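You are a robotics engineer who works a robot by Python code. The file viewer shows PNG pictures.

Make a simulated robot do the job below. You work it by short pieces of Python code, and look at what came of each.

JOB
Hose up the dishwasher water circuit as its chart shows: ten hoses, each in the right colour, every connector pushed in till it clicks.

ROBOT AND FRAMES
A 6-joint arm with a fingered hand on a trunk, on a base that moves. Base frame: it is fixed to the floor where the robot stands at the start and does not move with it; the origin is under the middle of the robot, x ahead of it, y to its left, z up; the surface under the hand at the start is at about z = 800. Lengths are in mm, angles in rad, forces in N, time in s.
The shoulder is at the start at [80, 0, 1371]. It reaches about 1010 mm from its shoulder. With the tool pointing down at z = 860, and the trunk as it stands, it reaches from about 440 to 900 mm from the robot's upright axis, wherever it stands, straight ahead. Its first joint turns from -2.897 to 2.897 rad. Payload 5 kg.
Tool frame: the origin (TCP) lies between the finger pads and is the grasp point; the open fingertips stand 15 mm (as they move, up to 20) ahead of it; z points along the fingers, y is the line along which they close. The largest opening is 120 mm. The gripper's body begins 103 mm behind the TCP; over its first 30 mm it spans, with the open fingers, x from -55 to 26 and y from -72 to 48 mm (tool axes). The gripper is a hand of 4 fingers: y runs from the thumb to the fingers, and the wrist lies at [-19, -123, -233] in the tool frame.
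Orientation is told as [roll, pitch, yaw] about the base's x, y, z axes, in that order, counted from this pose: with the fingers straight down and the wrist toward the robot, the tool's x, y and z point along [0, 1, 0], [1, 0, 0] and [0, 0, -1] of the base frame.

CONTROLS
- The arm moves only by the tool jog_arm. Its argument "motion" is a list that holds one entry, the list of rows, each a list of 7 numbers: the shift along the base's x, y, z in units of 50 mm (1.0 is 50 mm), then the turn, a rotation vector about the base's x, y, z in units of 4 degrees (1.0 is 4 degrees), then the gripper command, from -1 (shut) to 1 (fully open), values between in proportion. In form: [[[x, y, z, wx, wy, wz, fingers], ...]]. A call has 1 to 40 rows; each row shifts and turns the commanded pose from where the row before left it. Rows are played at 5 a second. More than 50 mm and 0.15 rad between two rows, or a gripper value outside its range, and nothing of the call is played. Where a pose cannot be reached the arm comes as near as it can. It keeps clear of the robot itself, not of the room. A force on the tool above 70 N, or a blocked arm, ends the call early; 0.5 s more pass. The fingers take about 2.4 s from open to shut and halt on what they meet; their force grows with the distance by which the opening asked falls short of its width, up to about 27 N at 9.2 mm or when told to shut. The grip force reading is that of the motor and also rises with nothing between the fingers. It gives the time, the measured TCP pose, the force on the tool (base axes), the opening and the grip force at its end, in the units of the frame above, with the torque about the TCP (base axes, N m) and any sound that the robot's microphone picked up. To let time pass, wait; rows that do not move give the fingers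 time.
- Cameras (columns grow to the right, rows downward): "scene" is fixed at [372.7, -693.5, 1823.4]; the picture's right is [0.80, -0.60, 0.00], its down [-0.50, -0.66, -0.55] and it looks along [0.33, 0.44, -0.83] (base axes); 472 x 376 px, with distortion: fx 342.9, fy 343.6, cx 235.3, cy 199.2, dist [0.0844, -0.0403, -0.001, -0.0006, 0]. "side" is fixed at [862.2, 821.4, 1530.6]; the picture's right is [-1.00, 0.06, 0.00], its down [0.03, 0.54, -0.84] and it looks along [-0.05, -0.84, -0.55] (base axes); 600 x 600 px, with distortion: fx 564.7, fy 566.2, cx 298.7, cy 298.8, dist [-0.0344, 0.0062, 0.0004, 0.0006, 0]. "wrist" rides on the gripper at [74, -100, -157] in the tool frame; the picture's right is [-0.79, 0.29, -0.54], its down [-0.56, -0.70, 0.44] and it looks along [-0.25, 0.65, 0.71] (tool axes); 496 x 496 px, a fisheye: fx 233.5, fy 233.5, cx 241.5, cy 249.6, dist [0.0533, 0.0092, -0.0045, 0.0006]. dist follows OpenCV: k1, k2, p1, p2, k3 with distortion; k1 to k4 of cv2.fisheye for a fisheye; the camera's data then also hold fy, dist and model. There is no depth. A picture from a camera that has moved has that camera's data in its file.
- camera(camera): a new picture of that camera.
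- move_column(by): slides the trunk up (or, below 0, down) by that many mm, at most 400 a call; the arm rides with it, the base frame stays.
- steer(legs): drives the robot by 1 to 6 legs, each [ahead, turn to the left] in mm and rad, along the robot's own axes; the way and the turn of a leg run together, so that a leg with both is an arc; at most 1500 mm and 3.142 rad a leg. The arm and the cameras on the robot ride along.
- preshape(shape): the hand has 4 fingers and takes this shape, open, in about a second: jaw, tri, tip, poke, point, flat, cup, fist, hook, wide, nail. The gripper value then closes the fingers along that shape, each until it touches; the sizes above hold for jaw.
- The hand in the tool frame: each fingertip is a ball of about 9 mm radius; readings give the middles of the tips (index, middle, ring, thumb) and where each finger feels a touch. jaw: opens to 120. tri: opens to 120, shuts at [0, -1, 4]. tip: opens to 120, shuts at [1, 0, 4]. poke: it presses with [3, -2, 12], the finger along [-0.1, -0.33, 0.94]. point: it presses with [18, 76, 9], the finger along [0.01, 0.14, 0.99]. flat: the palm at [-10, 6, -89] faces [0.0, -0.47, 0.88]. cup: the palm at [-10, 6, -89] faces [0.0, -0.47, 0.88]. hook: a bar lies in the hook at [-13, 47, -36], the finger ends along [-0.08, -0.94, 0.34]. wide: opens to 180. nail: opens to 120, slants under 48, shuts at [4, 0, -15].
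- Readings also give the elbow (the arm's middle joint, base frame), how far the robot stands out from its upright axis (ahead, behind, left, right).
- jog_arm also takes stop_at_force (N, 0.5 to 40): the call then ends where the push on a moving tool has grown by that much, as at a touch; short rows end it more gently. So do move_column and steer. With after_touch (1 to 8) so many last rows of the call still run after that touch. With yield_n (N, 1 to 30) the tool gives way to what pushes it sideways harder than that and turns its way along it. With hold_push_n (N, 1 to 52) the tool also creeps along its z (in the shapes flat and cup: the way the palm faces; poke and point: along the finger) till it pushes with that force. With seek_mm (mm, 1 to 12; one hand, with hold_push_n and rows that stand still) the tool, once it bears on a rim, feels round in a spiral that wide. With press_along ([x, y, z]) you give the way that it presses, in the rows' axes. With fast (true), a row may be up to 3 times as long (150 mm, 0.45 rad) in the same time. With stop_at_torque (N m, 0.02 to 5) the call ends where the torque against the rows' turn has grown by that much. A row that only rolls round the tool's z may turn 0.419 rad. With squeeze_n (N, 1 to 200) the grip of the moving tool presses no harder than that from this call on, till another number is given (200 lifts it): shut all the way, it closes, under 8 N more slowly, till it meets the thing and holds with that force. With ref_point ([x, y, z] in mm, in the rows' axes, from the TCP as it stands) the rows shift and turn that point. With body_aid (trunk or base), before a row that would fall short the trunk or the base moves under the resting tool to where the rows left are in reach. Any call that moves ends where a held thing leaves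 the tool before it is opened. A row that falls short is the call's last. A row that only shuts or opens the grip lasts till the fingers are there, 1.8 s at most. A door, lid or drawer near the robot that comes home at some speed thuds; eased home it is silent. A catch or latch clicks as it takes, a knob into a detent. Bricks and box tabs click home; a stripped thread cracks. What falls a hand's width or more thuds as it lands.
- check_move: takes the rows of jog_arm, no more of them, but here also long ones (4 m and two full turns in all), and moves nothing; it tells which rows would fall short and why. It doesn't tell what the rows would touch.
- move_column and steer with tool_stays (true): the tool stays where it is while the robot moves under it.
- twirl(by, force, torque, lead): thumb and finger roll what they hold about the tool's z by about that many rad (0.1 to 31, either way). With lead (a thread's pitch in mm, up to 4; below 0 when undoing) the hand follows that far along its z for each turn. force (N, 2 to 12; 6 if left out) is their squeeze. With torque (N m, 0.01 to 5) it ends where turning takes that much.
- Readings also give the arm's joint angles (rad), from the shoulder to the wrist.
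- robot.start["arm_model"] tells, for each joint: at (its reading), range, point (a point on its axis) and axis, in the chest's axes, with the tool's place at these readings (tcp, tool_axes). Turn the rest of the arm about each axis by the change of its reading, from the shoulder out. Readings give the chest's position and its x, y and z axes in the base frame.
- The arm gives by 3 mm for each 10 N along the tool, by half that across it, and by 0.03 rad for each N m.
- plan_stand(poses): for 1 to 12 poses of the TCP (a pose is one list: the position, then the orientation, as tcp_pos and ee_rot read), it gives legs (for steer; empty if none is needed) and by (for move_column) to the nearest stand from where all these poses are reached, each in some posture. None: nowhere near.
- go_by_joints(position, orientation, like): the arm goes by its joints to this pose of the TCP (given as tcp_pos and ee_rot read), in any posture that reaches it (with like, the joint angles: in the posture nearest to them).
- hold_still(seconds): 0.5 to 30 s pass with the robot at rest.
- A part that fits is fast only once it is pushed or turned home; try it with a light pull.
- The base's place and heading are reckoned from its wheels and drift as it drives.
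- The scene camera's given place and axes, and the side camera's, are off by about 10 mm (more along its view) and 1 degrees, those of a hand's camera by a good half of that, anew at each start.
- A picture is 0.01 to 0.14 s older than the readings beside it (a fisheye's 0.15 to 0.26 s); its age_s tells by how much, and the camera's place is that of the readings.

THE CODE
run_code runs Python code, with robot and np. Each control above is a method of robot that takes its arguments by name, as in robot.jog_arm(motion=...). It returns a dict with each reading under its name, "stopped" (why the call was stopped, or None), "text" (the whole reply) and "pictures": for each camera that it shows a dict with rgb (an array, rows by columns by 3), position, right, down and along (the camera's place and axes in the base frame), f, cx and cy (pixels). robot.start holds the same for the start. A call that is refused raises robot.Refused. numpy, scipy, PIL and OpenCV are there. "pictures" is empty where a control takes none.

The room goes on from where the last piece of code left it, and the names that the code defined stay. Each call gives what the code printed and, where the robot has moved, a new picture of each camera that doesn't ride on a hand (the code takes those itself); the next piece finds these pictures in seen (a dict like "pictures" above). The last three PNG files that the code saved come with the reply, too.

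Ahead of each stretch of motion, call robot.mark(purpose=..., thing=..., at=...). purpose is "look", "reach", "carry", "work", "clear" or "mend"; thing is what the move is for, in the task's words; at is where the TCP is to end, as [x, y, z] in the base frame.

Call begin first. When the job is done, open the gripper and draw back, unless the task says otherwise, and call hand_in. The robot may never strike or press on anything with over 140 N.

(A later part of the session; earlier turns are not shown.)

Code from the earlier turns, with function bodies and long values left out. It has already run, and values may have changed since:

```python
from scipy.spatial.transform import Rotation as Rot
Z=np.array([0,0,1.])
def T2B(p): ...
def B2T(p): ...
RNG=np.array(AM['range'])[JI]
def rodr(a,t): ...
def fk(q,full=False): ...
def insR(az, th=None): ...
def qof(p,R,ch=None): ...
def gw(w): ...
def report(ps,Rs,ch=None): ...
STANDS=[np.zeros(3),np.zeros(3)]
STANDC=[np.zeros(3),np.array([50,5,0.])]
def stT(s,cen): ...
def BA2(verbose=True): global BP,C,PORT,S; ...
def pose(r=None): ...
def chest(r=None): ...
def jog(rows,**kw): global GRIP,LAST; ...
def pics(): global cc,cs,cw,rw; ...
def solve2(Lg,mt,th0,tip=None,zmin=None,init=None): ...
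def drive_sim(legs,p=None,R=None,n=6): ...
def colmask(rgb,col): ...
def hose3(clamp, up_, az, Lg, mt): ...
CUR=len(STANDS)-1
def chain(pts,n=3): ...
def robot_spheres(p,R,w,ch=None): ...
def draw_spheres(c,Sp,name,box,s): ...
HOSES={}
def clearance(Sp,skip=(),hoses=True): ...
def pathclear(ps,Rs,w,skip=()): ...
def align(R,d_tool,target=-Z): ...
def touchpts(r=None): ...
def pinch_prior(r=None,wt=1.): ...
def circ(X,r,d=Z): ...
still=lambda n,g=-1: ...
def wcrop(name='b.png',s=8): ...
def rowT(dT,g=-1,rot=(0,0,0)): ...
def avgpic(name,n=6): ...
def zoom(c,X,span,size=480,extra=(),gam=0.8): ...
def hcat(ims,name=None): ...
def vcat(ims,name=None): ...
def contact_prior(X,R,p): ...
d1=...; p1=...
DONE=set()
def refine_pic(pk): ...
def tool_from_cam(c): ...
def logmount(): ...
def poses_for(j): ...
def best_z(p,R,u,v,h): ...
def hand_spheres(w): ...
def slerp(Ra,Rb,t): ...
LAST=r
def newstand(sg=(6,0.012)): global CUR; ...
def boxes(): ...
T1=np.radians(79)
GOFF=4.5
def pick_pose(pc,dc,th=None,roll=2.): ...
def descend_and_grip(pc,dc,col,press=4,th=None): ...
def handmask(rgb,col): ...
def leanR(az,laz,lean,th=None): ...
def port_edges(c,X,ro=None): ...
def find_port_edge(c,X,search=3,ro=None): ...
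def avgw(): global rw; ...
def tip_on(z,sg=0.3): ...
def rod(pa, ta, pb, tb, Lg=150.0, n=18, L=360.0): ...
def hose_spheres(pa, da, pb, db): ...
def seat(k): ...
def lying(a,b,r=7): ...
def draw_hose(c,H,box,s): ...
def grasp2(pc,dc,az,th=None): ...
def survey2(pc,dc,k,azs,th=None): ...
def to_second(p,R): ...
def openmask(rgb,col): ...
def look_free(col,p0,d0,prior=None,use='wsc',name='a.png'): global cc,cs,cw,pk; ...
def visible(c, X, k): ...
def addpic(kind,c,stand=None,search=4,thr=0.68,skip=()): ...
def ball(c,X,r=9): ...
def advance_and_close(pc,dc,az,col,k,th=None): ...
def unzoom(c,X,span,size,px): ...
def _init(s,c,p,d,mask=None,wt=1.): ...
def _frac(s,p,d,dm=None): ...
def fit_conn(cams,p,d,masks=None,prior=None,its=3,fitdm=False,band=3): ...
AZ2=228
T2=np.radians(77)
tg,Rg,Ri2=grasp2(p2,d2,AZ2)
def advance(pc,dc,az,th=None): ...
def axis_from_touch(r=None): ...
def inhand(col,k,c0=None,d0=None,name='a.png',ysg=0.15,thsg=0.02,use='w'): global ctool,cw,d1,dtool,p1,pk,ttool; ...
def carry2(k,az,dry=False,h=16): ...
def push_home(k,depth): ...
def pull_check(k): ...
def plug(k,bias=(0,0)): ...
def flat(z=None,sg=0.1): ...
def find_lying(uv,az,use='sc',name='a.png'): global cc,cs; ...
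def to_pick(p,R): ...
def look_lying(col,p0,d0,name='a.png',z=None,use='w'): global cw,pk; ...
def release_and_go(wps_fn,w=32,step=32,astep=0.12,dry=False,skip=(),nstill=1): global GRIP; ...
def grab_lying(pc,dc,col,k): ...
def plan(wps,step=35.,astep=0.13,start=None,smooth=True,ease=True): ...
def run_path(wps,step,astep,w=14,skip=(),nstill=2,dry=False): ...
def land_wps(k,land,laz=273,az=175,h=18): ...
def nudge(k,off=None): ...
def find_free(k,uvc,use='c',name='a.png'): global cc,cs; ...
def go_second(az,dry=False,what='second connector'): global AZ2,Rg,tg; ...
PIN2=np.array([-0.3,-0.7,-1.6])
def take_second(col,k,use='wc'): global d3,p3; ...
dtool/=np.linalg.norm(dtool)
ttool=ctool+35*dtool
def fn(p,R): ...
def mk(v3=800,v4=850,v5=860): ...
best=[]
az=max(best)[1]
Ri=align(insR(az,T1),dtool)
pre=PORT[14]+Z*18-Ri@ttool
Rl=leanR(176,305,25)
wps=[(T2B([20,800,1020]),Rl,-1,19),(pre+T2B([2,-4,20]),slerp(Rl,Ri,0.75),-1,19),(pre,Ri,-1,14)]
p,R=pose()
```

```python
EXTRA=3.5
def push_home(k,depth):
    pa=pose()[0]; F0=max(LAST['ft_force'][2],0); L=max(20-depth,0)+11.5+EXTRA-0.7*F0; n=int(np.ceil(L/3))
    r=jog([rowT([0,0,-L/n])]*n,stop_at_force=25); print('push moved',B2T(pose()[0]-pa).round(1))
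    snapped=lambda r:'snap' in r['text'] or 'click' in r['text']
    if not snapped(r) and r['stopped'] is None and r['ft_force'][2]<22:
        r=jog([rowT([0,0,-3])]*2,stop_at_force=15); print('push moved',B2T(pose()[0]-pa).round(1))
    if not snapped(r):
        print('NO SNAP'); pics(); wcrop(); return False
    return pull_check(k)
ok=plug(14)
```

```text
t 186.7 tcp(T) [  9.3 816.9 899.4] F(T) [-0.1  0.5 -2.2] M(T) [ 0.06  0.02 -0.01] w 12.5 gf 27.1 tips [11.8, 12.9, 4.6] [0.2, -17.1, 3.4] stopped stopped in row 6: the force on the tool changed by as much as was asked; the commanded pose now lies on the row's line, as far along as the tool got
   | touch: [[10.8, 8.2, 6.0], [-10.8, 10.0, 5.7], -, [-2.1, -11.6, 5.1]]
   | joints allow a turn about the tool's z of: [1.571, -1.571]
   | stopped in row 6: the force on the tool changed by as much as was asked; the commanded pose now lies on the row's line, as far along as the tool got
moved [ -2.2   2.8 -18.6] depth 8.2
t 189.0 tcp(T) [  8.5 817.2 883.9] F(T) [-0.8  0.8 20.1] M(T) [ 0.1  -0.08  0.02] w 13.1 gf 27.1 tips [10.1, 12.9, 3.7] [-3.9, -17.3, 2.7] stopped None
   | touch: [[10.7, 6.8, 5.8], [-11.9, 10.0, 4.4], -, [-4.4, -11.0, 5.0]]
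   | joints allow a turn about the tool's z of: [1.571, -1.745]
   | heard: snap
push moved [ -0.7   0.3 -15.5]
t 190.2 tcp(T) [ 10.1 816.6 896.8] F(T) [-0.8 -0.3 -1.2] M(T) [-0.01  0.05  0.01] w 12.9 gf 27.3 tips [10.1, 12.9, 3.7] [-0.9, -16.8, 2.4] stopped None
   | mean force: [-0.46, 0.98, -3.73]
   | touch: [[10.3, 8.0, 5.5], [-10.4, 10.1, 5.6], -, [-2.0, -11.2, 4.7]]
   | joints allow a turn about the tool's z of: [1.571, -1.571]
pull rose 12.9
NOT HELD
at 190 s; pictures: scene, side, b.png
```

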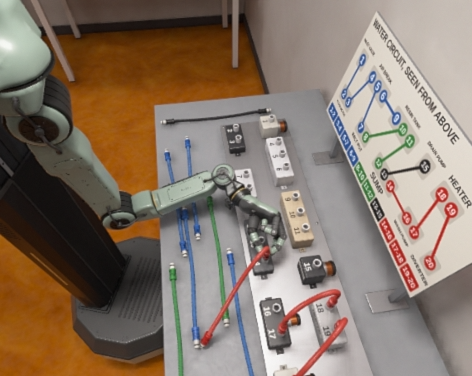

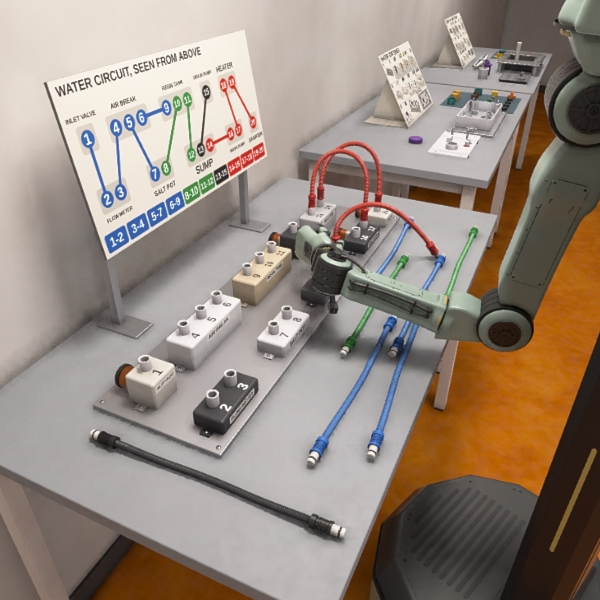

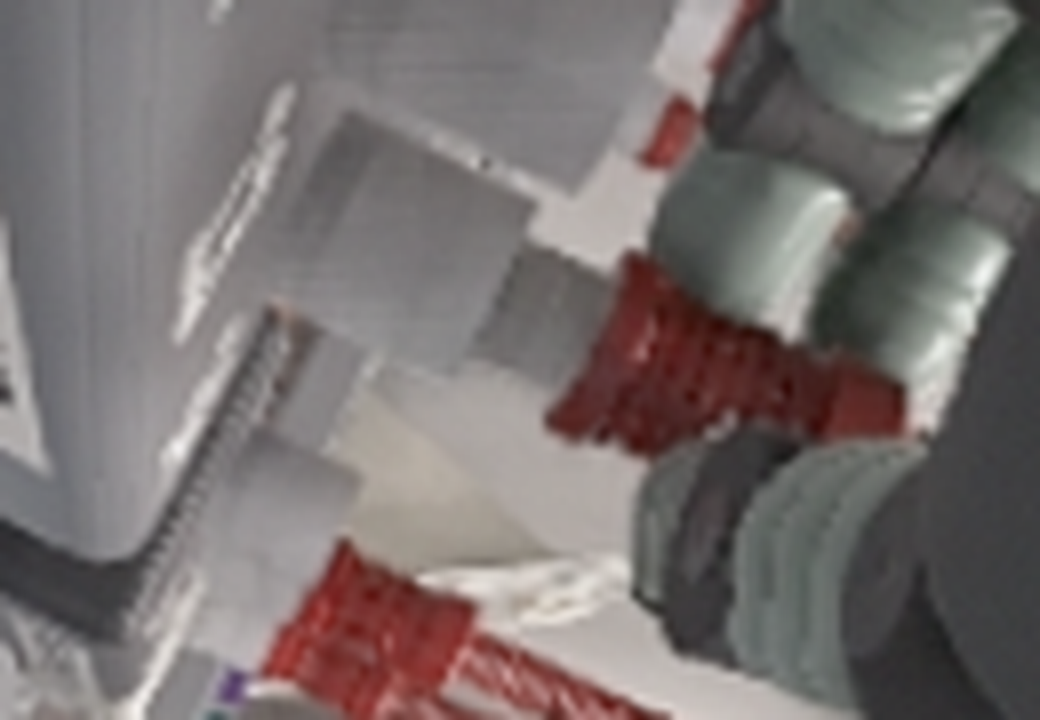

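```python
p,R=pose()
robot.mark(purpose='mend',thing='red hose connector at port 14',at=(p+Z*18).tolist())
r=jog([rowT([0,0,5]),rowT([0,0,7]),rowT([0,0,6])]+still(2)); print(r['text'])
pw,Rw=inhand('red',14)
```

```text
t 191.3 tcp(T) [ 10.1 817.5 913.7] F(T) [-0.5 -0.1 -1.4] M(T) [-0.01 -0.03 -0.02] w 12.8 gf 26.5 tips [10.1, 12.9, 3.7] [-1.5, -17.3, 3.1] stopped None
   | mean force: [-0.26, 0.09, -0.07]
   | touch: [[9.0, 6.9, 6.3], [-11.0, 10.2, 6.0], -, [-2.3, -10.9, 4.7]]
   | joints allow a turn about the tool's z of: [1.571, -1.571]
   | heard: pop
time_s: 191.3
tcp_pos: [716.3, -392.3, 913.7]
ee_rot: [-1.379, -0.012, -0.624]
ft_force: [0.2, 0.5, -1.4]
mean force: [-0.26, 0.09, -0.07]
moment: [-0.02, 0.02, -0.02]
gripper_width: 12.8
grip_force: 26.5
shape: tri
fingertips: [[10.1, 12.9, 3.7], [-11.0, 15.9, 5.1], [-33.4, -4.3, -78.5], [-1.5, -17.3, 3.1]]
touch: [[9.0, 6.9, 6.3], [-11.0, 10.2, 6.0], -, [-2.3, -10.9, 4.7]]
joint angles: [-0.49, 0.016, 0.0, 1.829, -1.319, -1.26, -0.215]
elbow: [429.2, -26.8, 919.9]
joints allow a turn about the tool's z of: [1.571, -1.571]
trunk travel left (down, up): [-605.0, 235.0]
robot x, y, heading: [332.1, 47.9, -0.835]
stands out: [642.0, 296.0, 338.0, 338.0]
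chest position: [332.1, 49.5, 1327.6]
chest axes: [[0.676, -0.7369, 0.0], [0.7369, 0.676, 0.0], [0.0, 0.0, 1.0]]
heard: pop
ports seen [10, 11, 12, 14] touch axis [-1.9 -1.4  7.8] in tool [ 3.1 -2.   7.4] [ 0.986 -0.063  0.152] theta 81.3 tip-port [-1.1 -1.8  7.8] d [-0.045 -0.047 -0.998] vis-read [ 0.5 -1.8 -0.8]
at 191 s; pictures: scene, side, a.png
```

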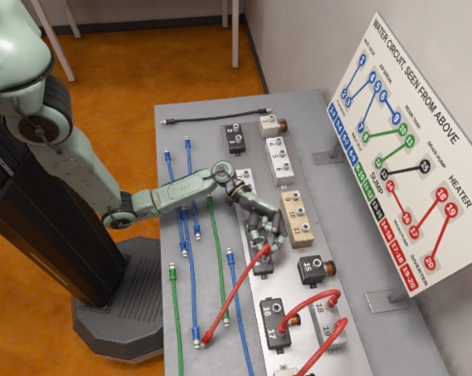

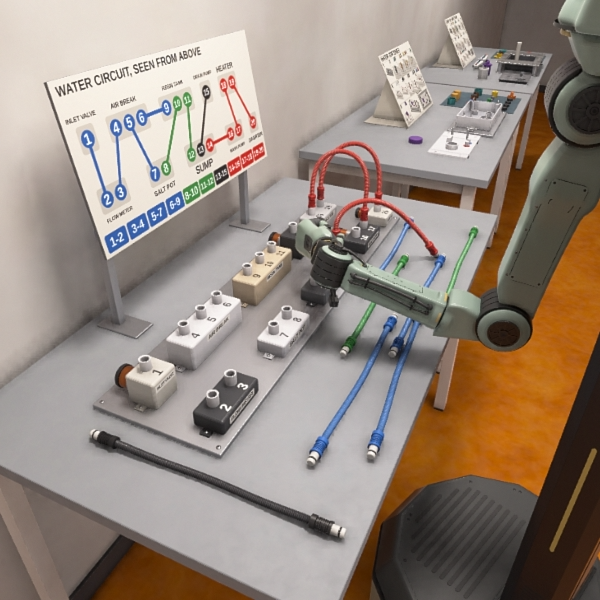

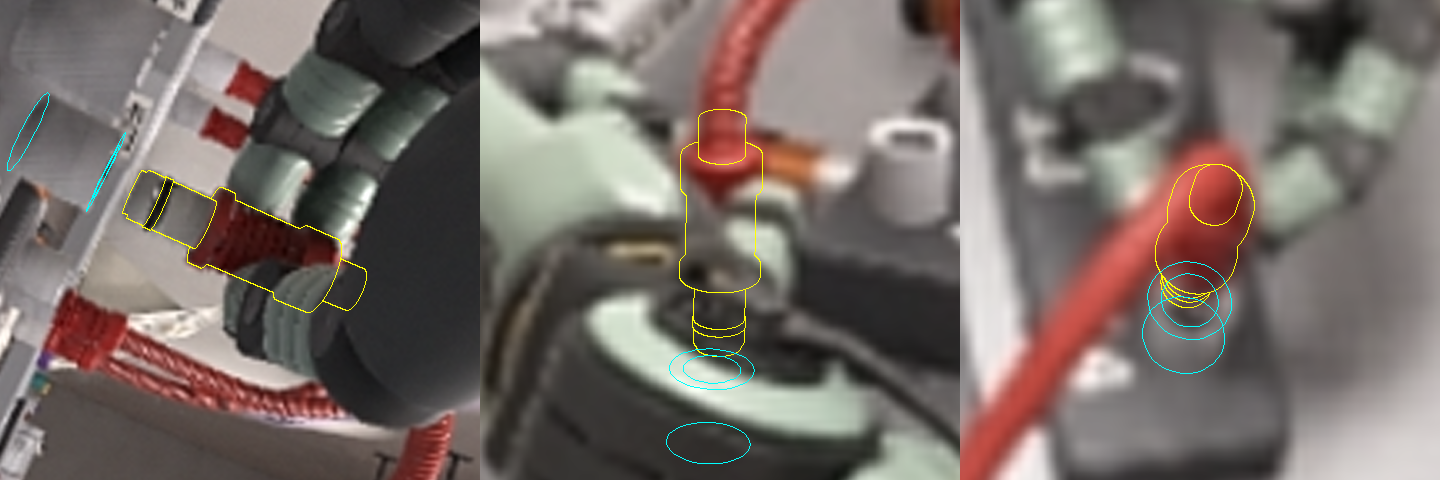

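```python
_pc=pull_check
def pull_check(k):
    pics(); wcrop(); return None
off=B2T(p1+35*d1-PORT[14])
ok=plug(14,bias=(-off[0]*0.5,-off[1]))
pull_check=_pc
print(LAST['text'])
```

```text
t 193.4 tcp(T) [  9.4 818.2 895.8] F(T) [-0.4  1.5 -2.8] M(T) [ 0.05  0.06 -0.03] w 12.7 gf 27.1 tips [10.1, 12.9, 3.7] [-1.5, -17.3, 3.1] stopped stopped in row 6: the force on the tool changed by as much as was asked; the commanded pose now lies on the row's line, as far along as the tool got
   | touch: [[9.7, 6.6, 5.7], [-11.2, 10.4, 5.1], -, [-3.3, -10.9, 5.5]]
   | joints allow a turn about the tool's z of: [1.571, -1.571]
   | stopped in row 6: the force on the tool changed by as much as was asked; the commanded pose now lies on the row's line, as far along as the tool got
moved [ -0.7   0.7 -17.9] depth 10.1
t 196.2 tcp(T) [  8.1 816.9 884.8] F(T) [-1.7 -1.6  3.4] M(T) [ 0.02 -0.04 -0.02] w 12.6 gf 27.2 tips [10.1, 12.9, 3.7] [-1.5, -17.3, 3.1] stopped stopped in row 9: the force on the tool changed by as much as was asked; the commanded pose now lies on the row's line, as far along as the tool got
   | touch: [[10.5, 7.4, 6.0], [-11.2, 10.2, 4.7], -, [-3.3, -11.3, 5.1]]
   | joints allow a turn about the tool's z of: [1.571, -1.745]
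   | heard: snap
   | stopped in row 9: the force on the tool changed by as much as was asked; the commanded pose now lies on the row's line, as far along as the tool got
push moved [ -1.2  -1.3 -11. ]
time_s: 196.2
tcp_pos: [716.6, -390.3, 884.8]
ee_rot: [-1.389, -0.024, -0.623]
ft_force: [-0.6, 2.3, 3.4]
moment: [-0.05, 0.0, -0.02]
gripper_width: 12.6
grip_force: 27.2
shape: tri
fingertips: [[10.1, 12.9, 3.7], [-11.0, 15.9, 5.1], [-33.4, -4.3, -78.5], [-1.5, -17.3, 3.1]]
touch: [[10.5, 7.4, 6.0], [-11.2, 10.2, 4.7], -, [-3.3, -11.3, 5.1]]
joint angles: [-0.494, 0.009, 0.0, 1.74, -1.365, -1.236, -0.108]
elbow: [423.4, -25.3, 918.3]
joints allow a turn about the tool's z of: [1.571, -1.745]
trunk travel left (down, up): [-605.0, 235.0]
robot x, y, heading: [332.0, 48.0, -0.835]
stands out: [642.0, 296.0, 338.0, 338.0]
chest position: [331.2, 50.7, 1326.9]
chest axes: [[0.6759, -0.737, 0.0007], [0.737, 0.6759, -0.0004], [-0.0002, 0.0007, 1.0]]
heard: snap
stopped in row 9: the force on the tool changed by as much as was asked; the commanded pose now lies on the row's line, as far along as the tool got
at 196 s; pictures: scene, side, b.png
```

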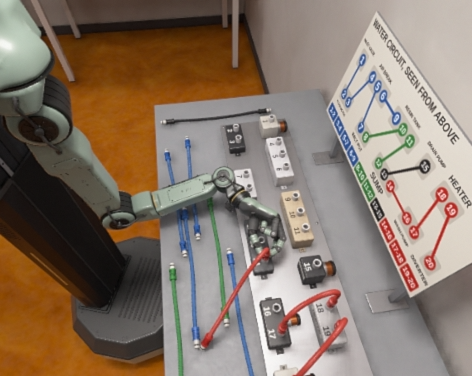

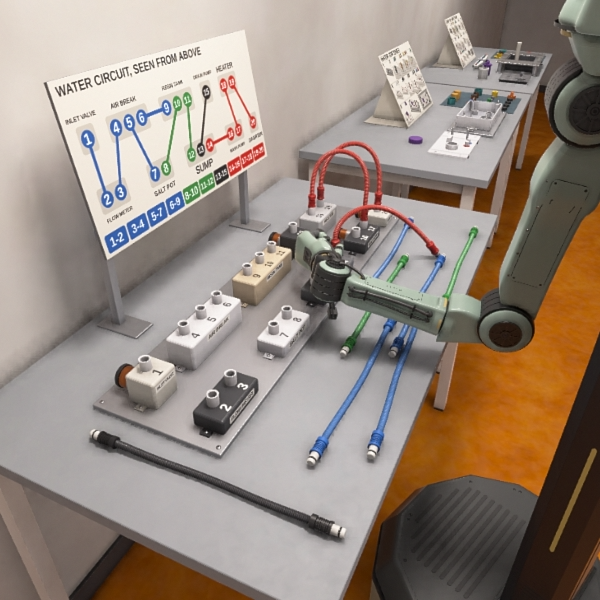

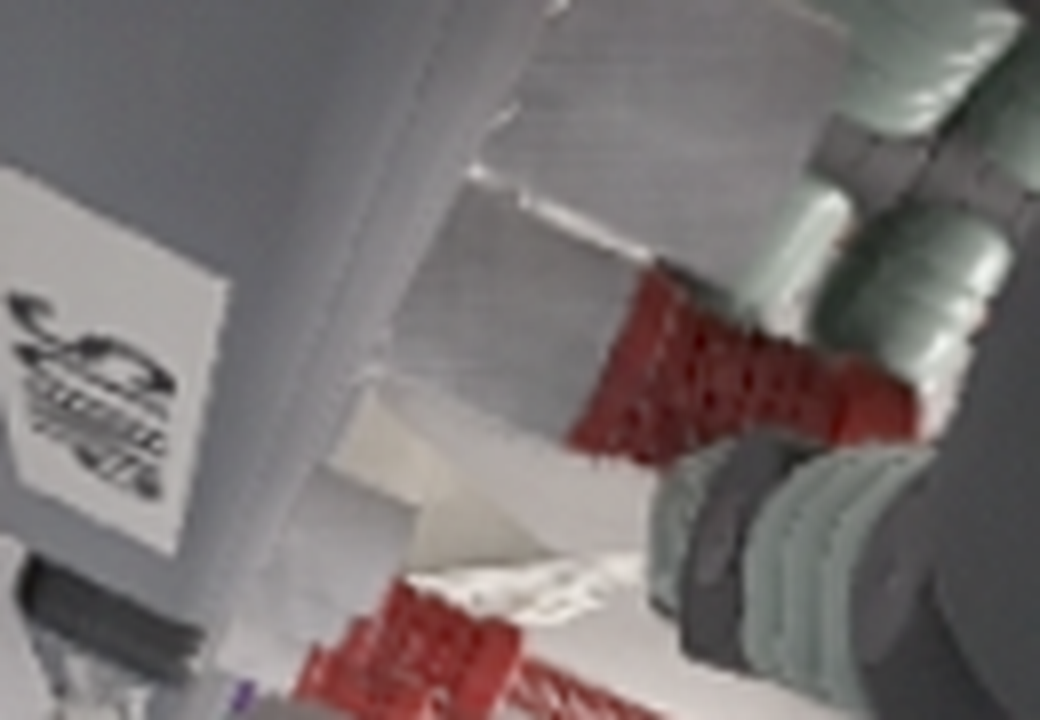

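```python
pb=pose()[0]
r=jog([rowT([0,0,3]),rowT([0,0,2.8])]+still(2)); print(pose()[0][2]-pb[2]); pics(); wcrop()
```

```text
t 197.1 tcp(T) [  9.4 816.6 886.2] F(T) [-3.1 -0.2 -6.7] M(T) [0.06 0.08 0.  ] w 12.6 gf 26.9 tips [10.1, 12.9, 3.7] [-1.3, -17.6, 3.3] stopped None
   | mean force: [1.72, 3.27, -6.46]
   | touch: [[10.1, 6.9, 5.7], [-10.9, 9.8, 5.4], -, [-1.8, -11.9, 5.1]]
   | joints allow a turn about the tool's z of: [1.571, -1.571]
1.400000000000091
at 197 s; pictures: scene, side, b.png
```

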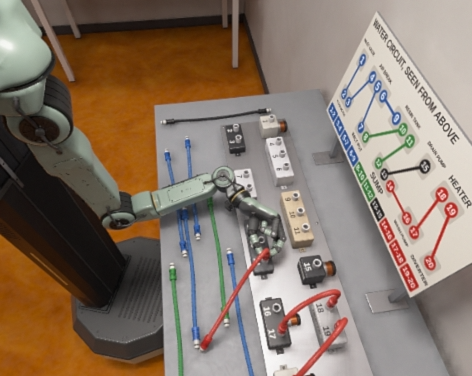

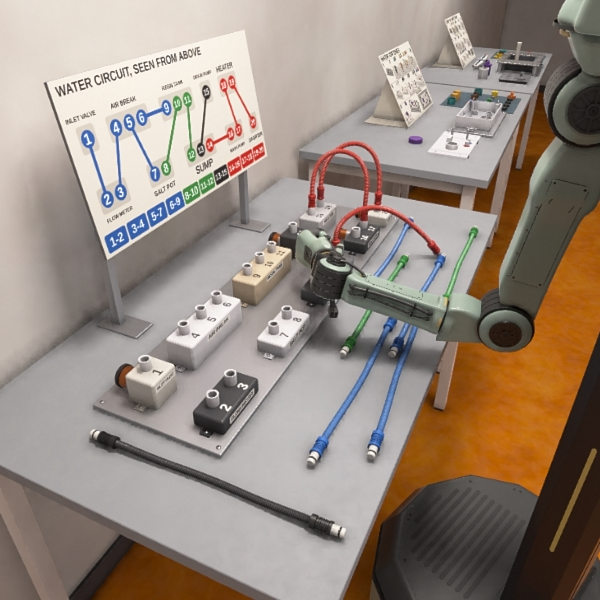

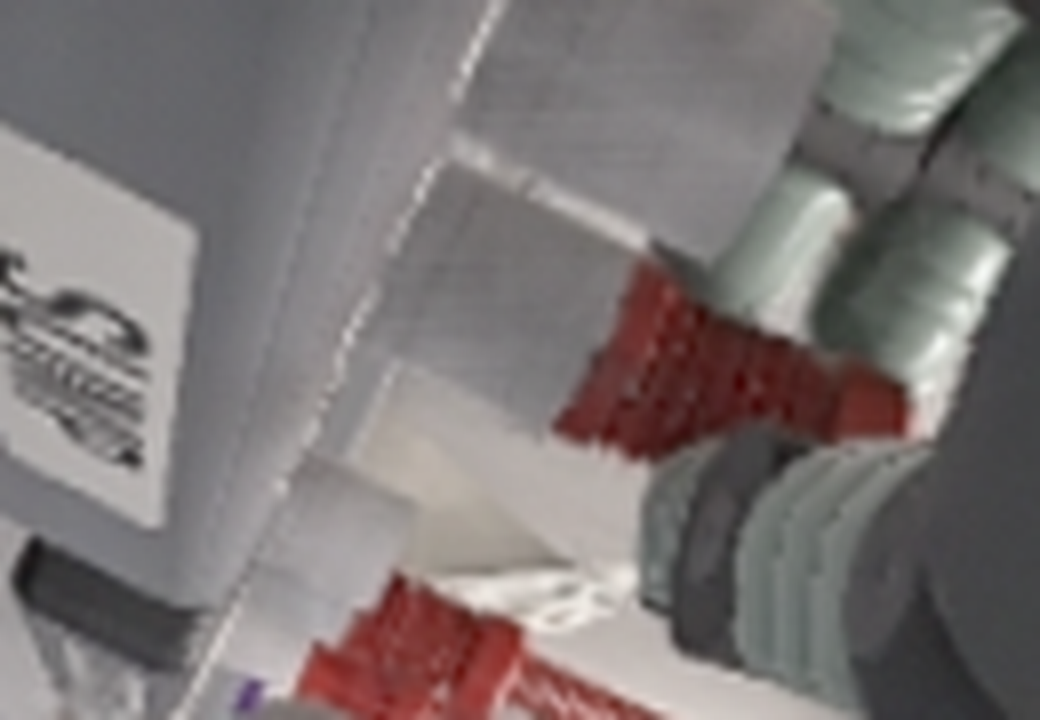

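```python
r=jog([rowT([0,0,2.3])]+still(2)); print(pose()[0][2]-pb[2]); pics(); wcrop()
```

```text
t 197.8 tcp(T) [  9.2 815.6 886.8] F(T) [ -3.3   0.3 -10.2] M(T) [0.06 0.11 0.04] w 12.5 gf 27.1 tips [10.9, 13.4, 4.8] [-1.3, -17.6, 3.3] stopped None
   | mean force: [1.5, 2.7, -10.15]
   | touch: [[10.1, 6.8, 6.2], [-9.7, 9.6, 5.3], -, [-1.8, -10.9, 5.3]]
   | joints allow a turn about the tool's z of: [1.571, -1.571]
2.0
at 198 s; pictures: scene, side, b.png
```

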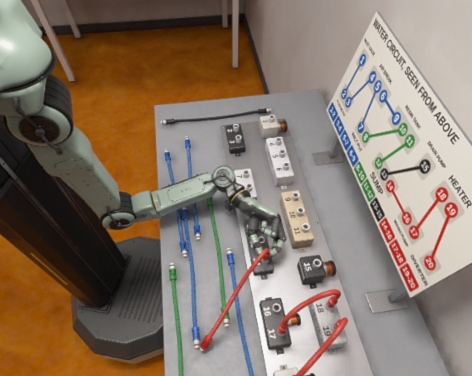

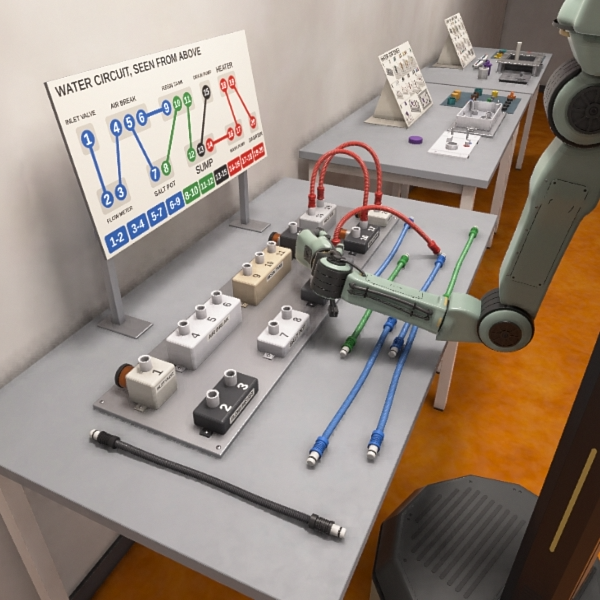

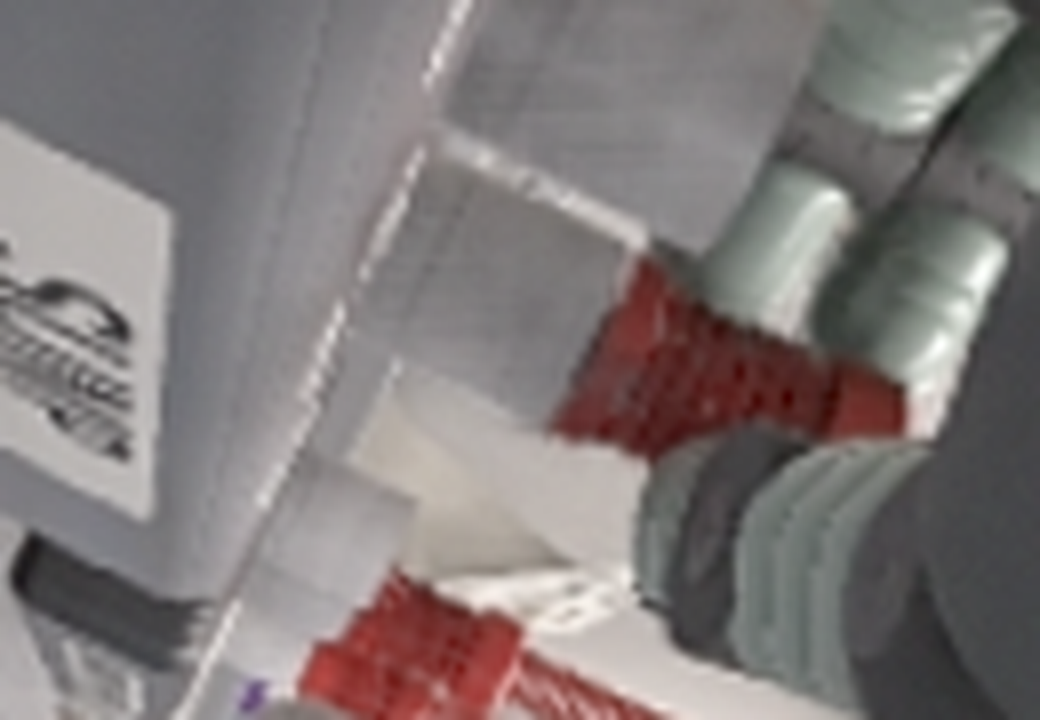

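```python
DONE.add(14); EXTRA=1.5
def pull_check(k):
    F0=max(LAST['ft_force'][2],0); pb=pose()[0]; up_=0.58*F0+5.2
    r=jog([rowT([0,0,up_/3])]*3+still(2)); rise=pose()[0][2]-pb[2]; F=-r['ft_force'][2]; print('pull rose',round(rise,1),'F',F)
    if F<7.8 and rise<0.3*(F0+F)+1.5:
        r=jog([rowT([0,0,min(3.5,(9.7-F)*0.62)])]+still(2)); rise=pose()[0][2]-pb[2]; F=-r['ft_force'][2]; print('pull rose',round(rise,1),'F',F)
    pics(); wcrop()
    ok=F>7 and rise<0.3*(F0+F)+1.5
    if ok: DONE.add(k)
    print('HELD' if ok else 'NOT HELD'); return ok
p2,d2=find_free(14,(206.5,341),use='cs')
survey2(p2,d2,16,(180,195,210,225,240))
```

```text
guess [216. 614. 833.] 281 53.0
free end [218.1 610.7 832. ] [ 0.382 -0.479 -0.79 ] 52.0
180 grasp [(-18.5, 'B3', 47), (-18.0, 'table', 45)] [ 0.4 -0.4  1.9 -1.4 -0.3 -0.7] | plug [(8.6, 'B4', 52), (21.7, 'blk16', 0)] [-0.  -0.   1.8 -1.  -0.7 -0.5]
195 grasp [(-16.7, 'B3', 46), (-13.5, 'table', 45)] [ 0.6 -0.4  2.   0.4 -0.4 -2.5] | plug [(13.2, 'G1', 52), (21.7, 'blk16', 0)] [ 0.2 -0.1  1.9 -0.3 -0.4 -1.1]
210 grasp [(-15.1, 'B3', 45), (-5.3, 'table', 6)] [ 0.8 -0.3  2.1  0.7 -0.8 -2.9] | plug [(21.6, 'blk16', 0), (27.9, 'G1', 52)] [ 0.4 -0.1  1.9  0.7 -0.5 -2.1]
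225 grasp [(-6.3, 'B3', 8), (1.3, 'table', 6)] [ 0.9 -0.2  2.1  0.8 -1.3 -2.9] | plug [(21.5, 'blk16', 0), (22.6, 'a18', 20)] [ 0.5 -0.1  1.9  1.1 -0.9 -2.5]
240 grasp [(-3.6, 'B3', 6), (2.3, 'table', 0)] [ 1.  -0.1  2.   0.8 -1.6 -3. ] | plug [(16.3, 'B3', 52), (18.5, 'a18', 20)] [ 0.7  0.1  1.7  1.3 -1.2 -2.7]
at 198 s; pictures: a.png
```

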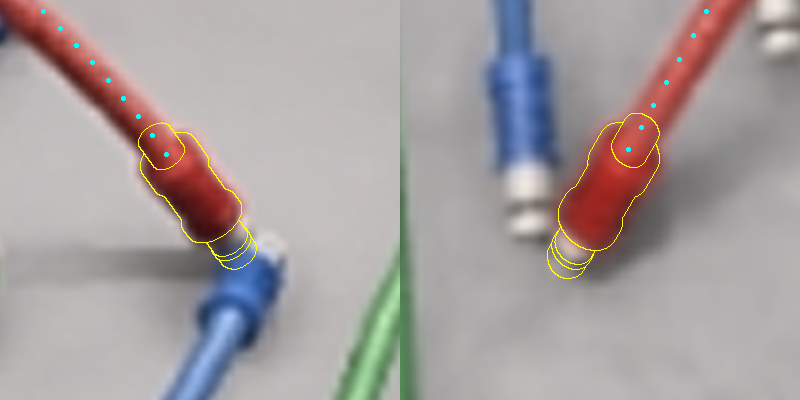

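```python
print(RNG)
H=HOSES['cur']; HOSES['cur']=H[:-4]
o,Rc=chest()
for az in (230,240,250,260,270):
  for th in (70,77):
    tg,R,Ri=grasp2(p2,d2,az,th)
    s=''
    for dz in (-100,0,100,200):
        q=qof(tg,R,(o+Z*dz,Rc)); s+=' | %s'%(None if q is None else q[3:].round(2))
    print(az,th,clearance(robot_spheres(tg,R,29))[:2],s)
HOSES['cur']=H
```

```text
[[-2.862  2.862]
 [-1.152  2.164]
 [ 0.035  2.566]
 [-2.862  2.862]
 [-2.007  2.007]
 [-3.002  3.002]]
230 70 [(-0.3, 'cur', 34), (3.0, 'table', 0)]  | [ 0.37 -1.92 -2.24] | [ 0.34 -1.62 -2.35] | [ 0.35 -1.34 -2.45] | [ 0.39 -1.06 -2.57]
230 77 [(-14.0, 'B3', 7), (-4.8, 'G2', 45)]  | [ 1.04 -1.56 -3.06] | [ 1.06 -1.4   2.96] | [ 1.12 -1.27  2.7 ] | [ 1.24 -1.15  2.39]
240 70 [(-0.1, 'cur', 34), (3.9, 'table', 0)]  | [ 0.45 -2.09 -2.31] | [ 0.4  -1.8  -2.45] | [ 0.39 -1.53 -2.56] | [ 0.41 -1.26 -2.68]
240 77 [(-12.5, 'B3', 6), (-2.7, 'G2', 45)]  | [ 1.07 -1.77 -3.01] | [ 1.04 -1.62  3.01] | [ 1.05 -1.47  2.76] | [ 1.1  -1.32  2.48]
250 70 [(0.1, 'cur', 34), (5.0, 'B3', 2)]  | [ 0.51 -2.23 -2.38] | [ 0.44 -1.97 -2.53] | [ 0.4  -1.7  -2.65] | [ 0.4  -1.43 -2.77]
250 77 [(-12.7, 'B3', 5), (4.2, 'table', 0)]  | [ 1.11 -1.95 -2.97] | [ 1.03 -1.81  3.05] | [ 0.99 -1.65  2.8 ] | [ 0.99 -1.48  2.53]
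260 70 [(0.3, 'cur', 34), (2.7, 'B3', 2)]  | [ 0.56 -2.35 -2.45] | [ 0.45 -2.11 -2.62] | [ 0.4  -1.85 -2.75] | [ 0.39 -1.58 -2.86]
260 77 [(-8.6, 'B3', 5), (5.1, 'table', 0)]  | [ 1.14 -2.11 -2.94] | [ 1.02 -1.97  3.07] | [ 0.94 -1.81  2.82] | [ 0.9  -1.61  2.55]
270 70 [(0.6, 'cur', 34), (0.9, 'B3', 1)]  | [ 0.57 -2.46 -2.54] | [ 0.45 -2.23 -2.71] | [ 0.38 -1.98 -2.84] | [ 0.35 -1.7  -2.95]
270 77 [(-5.6, 'B3', 4), (6.5, 'table', 0)]  | [ 1.16 -2.24 -2.92] | [ 1.   -2.11  3.07] | [ 0.88 -1.94  2.81] | [ 0.81 -1.71  2.53]
at 198 s; pictures: none, as the robot has not moved
```

```python
H=HOSES['cur']; HOSES['cur']=H[:-4]
print(np.degrees(T2),PIN2,GOFF)
for az in (230,240,250,260):
  for th in (66,70,74):
    tg,R,Ri=grasp2(p2,d2,az,np.radians(th))
    s=''
    for dz in (-50,0,50,100):
        q=qof(tg,R,(o+Z*dz,Rc)); s+=' | %s'%(None if q is None else q[3:].round(2))
    print(az,th,clearance(robot_spheres(tg,R,29))[:3],s)
HOSES['cur']=H
pf3,df3=find_lying((192,585),0,name='c.png')
```

```text
77.0 [-0.3 -0.7 -1.6] 4.5
230 66 [(2.7, 'table', 0), (5.4, 'B3', 7), (12.0, 'cur', 11)]  | [ 0.58 -1.58 -2.59] | [ 0.58 -1.45 -2.67] | [ 0.6  -1.33 -2.76] | [ 0.62 -1.2  -2.85]
230 70 [(1.4, 'B3', 7), (2.7, 'table', 0), (11.8, 'cur', 11)]  | [ 0.65 -1.55 -2.67] | [ 0.66 -1.42 -2.77] | [ 0.68 -1.3  -2.86] | [ 0.71 -1.19 -2.96]
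230 74 [(-2.5, 'B3', 7), (2.8, 'table', 0), (11.5, 'cur', 10)]  | [ 0.72 -1.52 -2.77] | [ 0.73 -1.4  -2.87] | [ 0.75 -1.29 -2.97] | [ 0.79 -1.18 -3.08]
240 66 [(2.4, 'B3', 4), (3.2, 'table', 0), (12.0, 'cur', 11)]  | [ 0.64 -1.8  -2.63] | [ 0.63 -1.67 -2.73] | [ 0.62 -1.55 -2.81] | [ 0.63 -1.43 -2.9 ]
240 70 [(0.1, 'B3', 5), (3.2, 'table', 0), (11.8, 'cur', 11)]  | [ 0.71 -1.77 -2.71] | [ 0.69 -1.65 -2.81] | [ 0.69 -1.53 -2.9 ] | [ 0.7  -1.42 -3.  ]
240 74 [(-2.0, 'B3', 5), (3.2, 'table', 0), (11.5, 'cur', 10)]  | [ 0.77 -1.74 -2.78] | [ 0.76 -1.63 -2.89] | [ 0.76 -1.52 -2.99] | [ 0.77 -1.42 -3.09]
250 66 [(0.1, 'B3', 4), (4.2, 'table', 0), (12.0, 'cur', 11)]  | [ 0.69 -1.98 -2.67] | [ 0.66 -1.86 -2.77] | [ 0.64 -1.75 -2.86] | [ 0.63 -1.63 -2.95]
250 70 [(-1.4, 'B3', 4), (4.1, 'table', 0), (11.8, 'cur', 11)]  | [ 0.75 -1.96 -2.73] | [ 0.72 -1.85 -2.84] | [ 0.69 -1.73 -2.94] | [ 0.68 -1.62 -3.03]
250 74 [(-2.8, 'B3', 4), (4.0, 'table', 0), (11.5, 'cur', 10)]  | [ 0.81 -1.93 -2.8 ] | [ 0.78 -1.83 -2.91] | [ 0.75 -1.72 -3.01] | [ 0.74 -1.62 -3.11]
260 66 [(0.5, 'B3', 3), (5.6, 'table', 0), (12.0, 'cur', 11)]  | [ 0.72 -2.14 -2.71] | [ 0.67 -2.03 -2.82] | [ 0.63 -1.92 -2.91] | [ 0.61 -1.8  -3.  ]
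260 70 [(-0.8, 'B3', 4), (5.4, 'table', 0), (11.8, 'cur', 11)]  | [ 0.78 -2.12 -2.76] | [ 0.73 -2.01 -2.87] | [ 0.69 -1.9  -2.97] | [ 0.66 -1.79 -3.07]
260 74 [(-2.2, 'B3', 4), (5.2, 'table', 0), (11.5, 'cur', 10)]  | [ 0.84 -2.1  -2.82] | [ 0.78 -2.   -2.93] | [ 0.74 -1.9  -3.04] | [ 0.72 -1.79 -3.14]
lying at [188.2 585.  810.6] [0.999 0.037 0.007]
at 198 s; pictures: c.png
```

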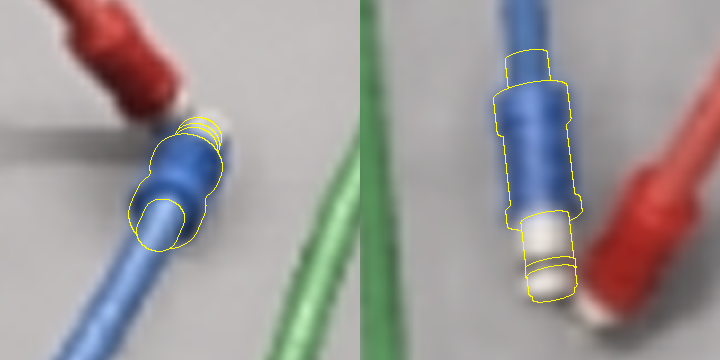

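```python
T2=np.radians(70)
def go_second(az,dry=False,what='second connector',mids=None,w=32):
    global tg,Rg,AZ2
    AZ2=az; tg,Rg,_=grasp2(p2,d2,az)
    def f(p,R):
        back=p-R[:,2]*38+Z*12; pre=tg-Rg[:,2]*33
        ms=mids or [([B2T(back)[0]-5,(B2T(back)[1]+B2T(pre)[1])/2+15,950],0.5)]
        return [(back,R,None)]+[(T2B(m),slerp(R,Rg,s),None) for m,s in ms]+[(pre-Rg[:,2]*32+Z*24,slerp(R,Rg,0.95),None),(pre,Rg,gw(w+1),20)]
    if not dry: robot.mark(purpose='reach',thing=what,at=tg.tolist())
    return release_and_go(f,step=30,astep=0.11,dry=dry,nstill=2)
go_second(232,dry=True,mids=[([-5,715,940],0.3),([85,610,925],0.68)],w=30)
```

```text
17 rows; qmin [-0.58 -0.58  1.78 -1.34 -1.56 -2.78] qmax [ 0.98  0.04  2.55  0.7  -0.84 -0.16] max dq 0.48
[(3.0, 'B3', 'sph1', 'row16'), (12.4, 'cur', 'sph20', 'row0'), (15.2, 'table', 'sph0', 'row16'), (18.8, 'blk7', 'sph52', 'row1')]
would fall short: row 8, 9, 10, 11, 12, 13, 14, 15, 16, 17, 18 (row 8: the arm would meet the robot's body; short by 17.0 mm and 0.052 rad; another posture of the arm reaches the last pose; with body_aid the robot looks for a place from which the rows are in reach)
at 198 s; pictures: scene, side
```

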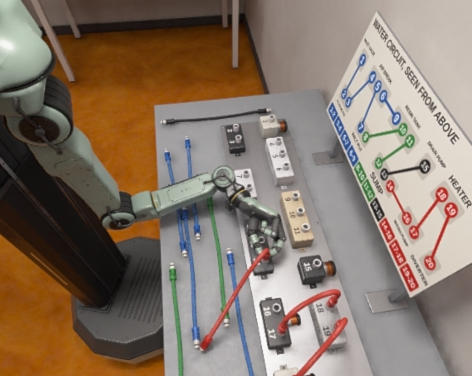

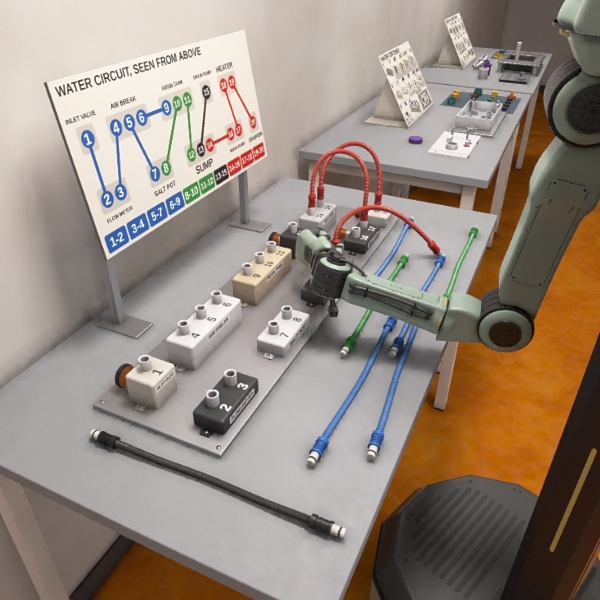

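```python
for mids in ([([-5,765,915],0.4),([80,690,905],0.85)],[([0,760,915],0.55),([85,690,905],0.95)],[([0,765,915],0.5),([75,715,905],0.9),([140,640,895],0.97)]):
    go_second(232,dry=True,mids=mids,w=30)
```

```text
19 rows; qmin [-0.58 -0.35  1.78 -1.34 -1.56 -2.78] qmax [ 0.98  0.03  2.43  0.7  -0.99 -0.16] max dq 0.3
[(3.0, 'B3', 'sph1', 'row18'), (12.5, 'cur', 'sph0', 'row4'), (15.2, 'table', 'sph0', 'row18'), (19.7, 'blk7', 'sph52', 'row0')]
would fall short: row 10, 11, 12, 13, 14, 15, 16, 17, 18, 19 (row 10: the arm would meet the robot's body; short by 21.0 mm and 0.105 rad; another posture of the arm reaches the last pose; with body_aid the robot looks for a place from which the rows are in reach)
20 rows; qmin [-0.58 -0.32  1.78 -1.34 -1.56 -2.78] qmax [ 0.98  0.03  2.43  0.7  -1.05 -0.16] max dq 0.28
[(3.0, 'B3', 'sph1', 'row19'), (13.1, 'cur', 'sph20', 'row0'), (15.2, 'table', 'sph0', 'row19'), (19.6, 'blk7', 'sph52', 'row1')]
would fall short: row 11, 12, 13, 14, 15, 16, 17, 18, 19 (row 11: the arm would meet the robot's body; short by 17.0 mm and 0.105 rad; another posture of the arm reaches the last pose; with body_aid the robot looks for a place from which the rows are in reach)
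21 rows; qmin [-0.58 -0.3   1.78 -1.34 -1.56 -2.78] qmax [ 0.99  0.04  2.4   0.7  -1.03 -0.16] max dq 0.26
[(3.0, 'B3', 'sph1', 'row20'), (11.4, 'cur', 'sph0', 'row5'), (15.2, 'table', 'sph0', 'row20'), (18.5, 'blk7', 'sph52', 'row1')]
would fall short: row 11, 12, 13, 14, 15, 16, 17, 18, 19, 20, 21 (row 11: the arm would meet the robot's body; short by 10.0 mm and 0.07 rad; another posture of the arm reaches the last pose; with body_aid the robot looks for a place from which the rows are in reach)
at 198 s; pictures: scene, side
```

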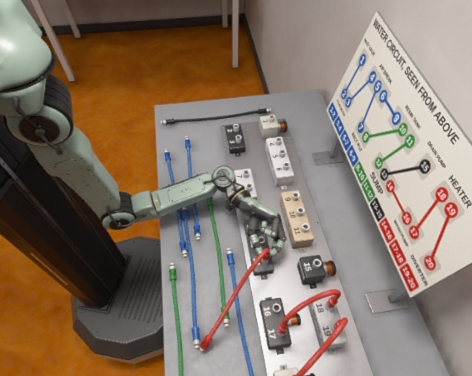

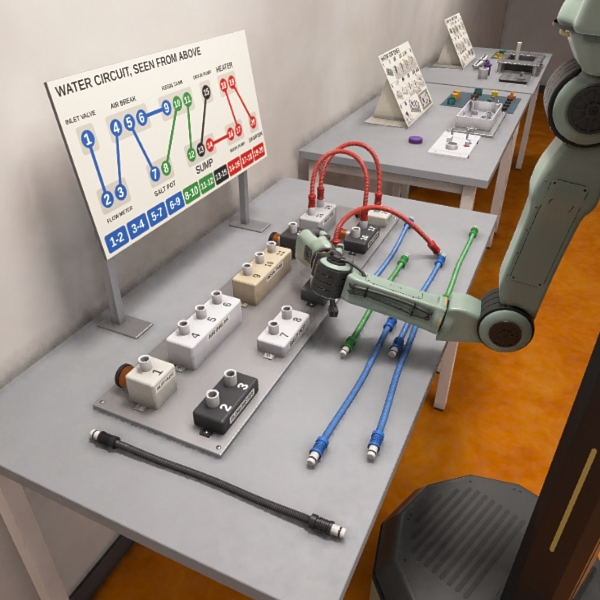

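```python
def chk(ps,Rs,ch,g=-1):
    """check a tool path as if the chest stood at ch: map into the present chest frame"""
    o0,R0=chest(); o1,R1=ch; M=R0@R1.T; P=[o0+M@(x-o1) for x in ps]; Q=[M@y for y in Rs]
    pp,RR=pose(); rows=[]
    for x,y in zip(P,Q):
        rows.append(np.r_[(x-pp)/50,Rot.from_matrix(y@RR.T).as_rotvec()/np.radians(4),g]); pp,RR=x,y
    rows=np.array(rows); rows=adjrows(rows)
    return robot.check_move(motion=[rows.tolist()])['text'].split('\n')[0][:150]
```

```text
at 198 s; pictures: none, as the robot has not moved
```

```python
def adjrows(rows):
    rows=np.array(rows,float); R,_=stT(STANDS[CUR],STANDC[CUR]); rows[:,:3]=rows[:,:3]@R; rows[:,3:6]=rows[:,3:6]@R; return rows
p,R=pose(); tg,Rg,_=grasp2(p2,d2,232)
def path2(mids):
    back=p-R[:,2]*38+Z*12; pre=tg-Rg[:,2]*33
    wps=[(back,R,None)]+[(T2B(m),slerp(R,Rg,s),None) for m,s in mids]+[(pre-Rg[:,2]*32+Z*24,slerp(R,Rg,0.97),None),(pre,Rg,None),(tg,Rg,None)]
    return plan(wps,30,0.11)
rows,ps,Rs=path2([([0,760,915],0.5),([85,690,905],0.9)])
o,Rc=chest()
for dz in (0,40,80,120,160):
    ch=(o+Z*dz,Rc); report(ps,Rs,ch); print(dz,chk(ps,Rs,ch))
for back in (40,80,120):
    ch=(o-Rc[:,0]*back,Rc); report(ps,Rs,ch); print('back',back,chk(ps,Rs,ch))
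for dh in (-20,-40,20):
    ch=(o,rodr(Z,np.radians(dh))@Rc); report(ps,Rs,ch); print('turn',dh,chk(ps,Rs,ch))
```

```text
20 rows; qmin [-0.58 -0.34  1.78 -1.34 -1.58 -2.78] qmax [ 0.98  0.03  2.43  0.7  -1.02 -0.16] max dq 0.3
0 would fall short: row 8, 9, 10, 11, 12, 13, 14, 15, 16, 17 (row 8: the arm would meet the robot's body; short by 4.0 mm and 0.035 rad; another posture
20 rows; qmin [-0.58 -0.37  1.67 -1.38 -1.48 -2.86] qmax [ 0.98  0.03  2.33  0.7  -0.9  -0.04] max dq 0.34
40 would fall short: row 8, 9, 10, 11, 12, 13, 14, 15, 16, 17 (row 8: the arm would meet the robot's body; short by 14.0 mm and 0.087 rad; another postur
20 rows; qmin [-0.58 -0.39  1.54 -1.42 -1.39 -2.94] qmax [ 0.98  0.03  2.23  0.71 -0.79  0.08] max dq 0.39
80 would fall short: row 8, 9, 10, 11, 12, 13, 14, 15, 16, 17, 18, 19, 20 (row 8: the arm would meet the robot's body; short by 18.0 mm and 0.122 rad; an
20 rows; qmin [-0.58 -0.4   1.41 -1.46 -1.3  -3.02] qmax [ 0.98  0.04  2.12  0.73 -0.68  0.21] max dq 0.44
120 would fall short: row 8, 9, 10, 11, 12, 13, 14, 15, 16, 17, 18, 19, 20 (row 8: the arm would meet the robot's body; short by 16.0 mm and 0.122 rad; an
20 rows; qmin [-0.58 -0.39  1.24 -1.5  -1.26 -3.1 ] qmax [ 0.98  0.07  2.    0.76 -0.56  0.34] max dq 0.51
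160 would fall short: row 8, 9, 10, 11, 12, 13, 14, 15, 16, 17, 18, 19, 20 (row 8: the arm would meet the robot's body; short by 14.0 mm and 0.087 rad; an
20 rows; qmin [-0.53 -0.23  1.68 -1.34 -1.53 -2.71] qmax [ 0.86  0.12  2.36  0.64 -1.03 -0.16] max dq 0.26
back 40 every row is in reach
20 rows; qmin [-0.48 -0.13  1.56 -1.33 -1.48 -2.65] qmax [ 0.77  0.2   2.28  0.58 -1.02 -0.14] max dq 0.24
back 80 every row is in reach
20 rows; qmin [-0.45 -0.05  1.44 -1.34 -1.44 -2.6 ] qmax [ 0.68  0.29  2.2   0.54 -1.   -0.11] max dq 0.23
back 120 every row is in reach
20 rows; qmin [-0.98 -0.34  1.73 -1.36 -1.53 -2.73] qmax [ 0.55  0.08  2.45  0.66 -1.07 -0.14] max dq 0.28
turn -20 would fall short: row 10, 11, 12, 13, 14, 15, 16, 17, 18, 19, 20 (row 10: the arm would meet the robot's body; short by 25.0 mm and 0.105 rad; another
20 rows; qmin [-1.35 -0.35  1.65 -1.37 -1.47 -2.66] qmax [ 0.09  0.14  2.45  0.6  -1.11 -0.12] max dq 0.27
turn -40 would fall short: row 13, 14, 15, 16, 17, 18, 19, 20 (row 13: the arm would meet the robot's body; short by 21.0 mm and 0.017 rad; another posture of 
20 rows; qmin [-0.16 -0.32  1.8  -1.32 -1.61 -2.81] qmax [ 1.37  0.01  2.4   0.72 -0.98 -0.18] max dq 0.3
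turn 20 would fall short: row 8, 9, 10, 11, 12, 13, 14, 15, 16, 17, 18, 19, 20 (row 8: the arm would meet the robot's body; short by 3.0 mm and 0.017 rad; ano
at 198 s; pictures: scene, side
```

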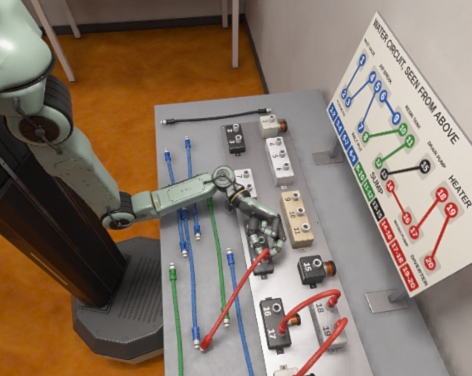

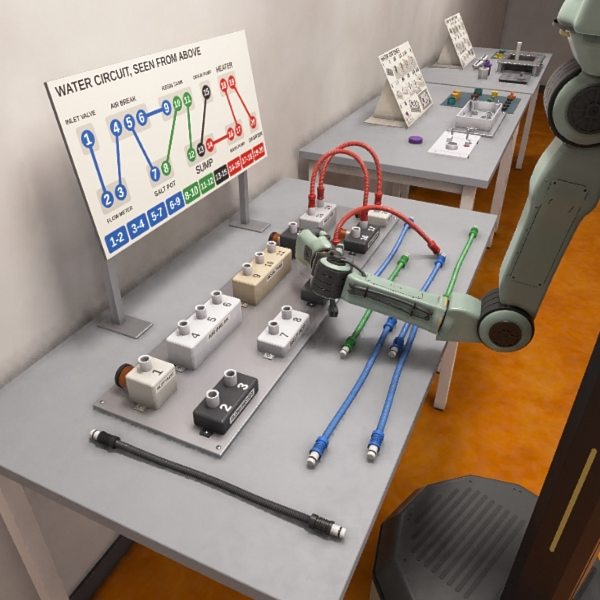

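```python
o,Rc=chest(); q0=qof(*pose())
def fkW(q):
    a=fk(q); return o+Rc@a[0],Rc@a[1]
def test(q1,q2,q3=2.2):
    qa=np.array([q1,0.35,q3,0,-1.2,-1.2]); qb=qa.copy(); qb[1]=q2
    Q=[q0+(qa-q0)*s for s in np.linspace(0,1,13)[1:]]+[qa+(qb-qa)*s for s in np.linspace(0,1,25)[1:]]
    PR=[fkW(q) for q in Q]; t=chk([a for a,b in PR],[b for a,b in PR],(o,Rc))
    if 'every' in t: return 'ok'
    import re; i=int(re.search(r'row (\d+)',t).group(1)); return (round(Q[i-1][0],2),round(Q[i-1][1],2),t.split('(row')[-1][:45])
for q1 in (-2.2,-1.8,-1.4,-1.0,-0.6,-0.3,0,0.3,0.6,0.9,1.2,1.5,1.8,2.1,2.4):
    try: print(q1,test(q1,-0.85))
    except Exception as e: print(q1,e)
```

```text
-2.2 (np.float64(-2.2), np.float64(0.35), ' 12: the arm would meet t')
-1.8 ok
-1.4 ok
-1.0 (np.float64(-1.0), np.float64(-0.45), " 28: the arm would meet the robot's body; sho")
-0.6 (np.float64(-0.6), np.float64(-0.35), " 26: the arm would meet the robot's body; sho")
-0.3 (np.float64(-0.3), np.float64(-0.3), " 25: the arm would meet the robot's body; sho")
0 (np.float64(0.0), np.float64(-0.35), " 26: the arm would meet the robot's body; sho")
0.3 (np.float64(0.3), np.float64(-0.3), " 25: the arm would meet the robot's body; sho")
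0.6 (np.float64(0.6), np.float64(-0.35), " 26: the arm would meet the robot's body; sho")
0.9 (np.float64(0.9), np.float64(-0.4), " 27: the arm would meet the robot's body; sho")
1.2 ok
1.5 ok
1.8 ok
2.1 (np.float64(2.1), np.float64(-0.65), " 32: the arm would meet the robot's body; sho")
2.4 (np.float64(2.16), np.float64(0.32), ' 11: the arm would me')
at 198 s; pictures: scene, side
```

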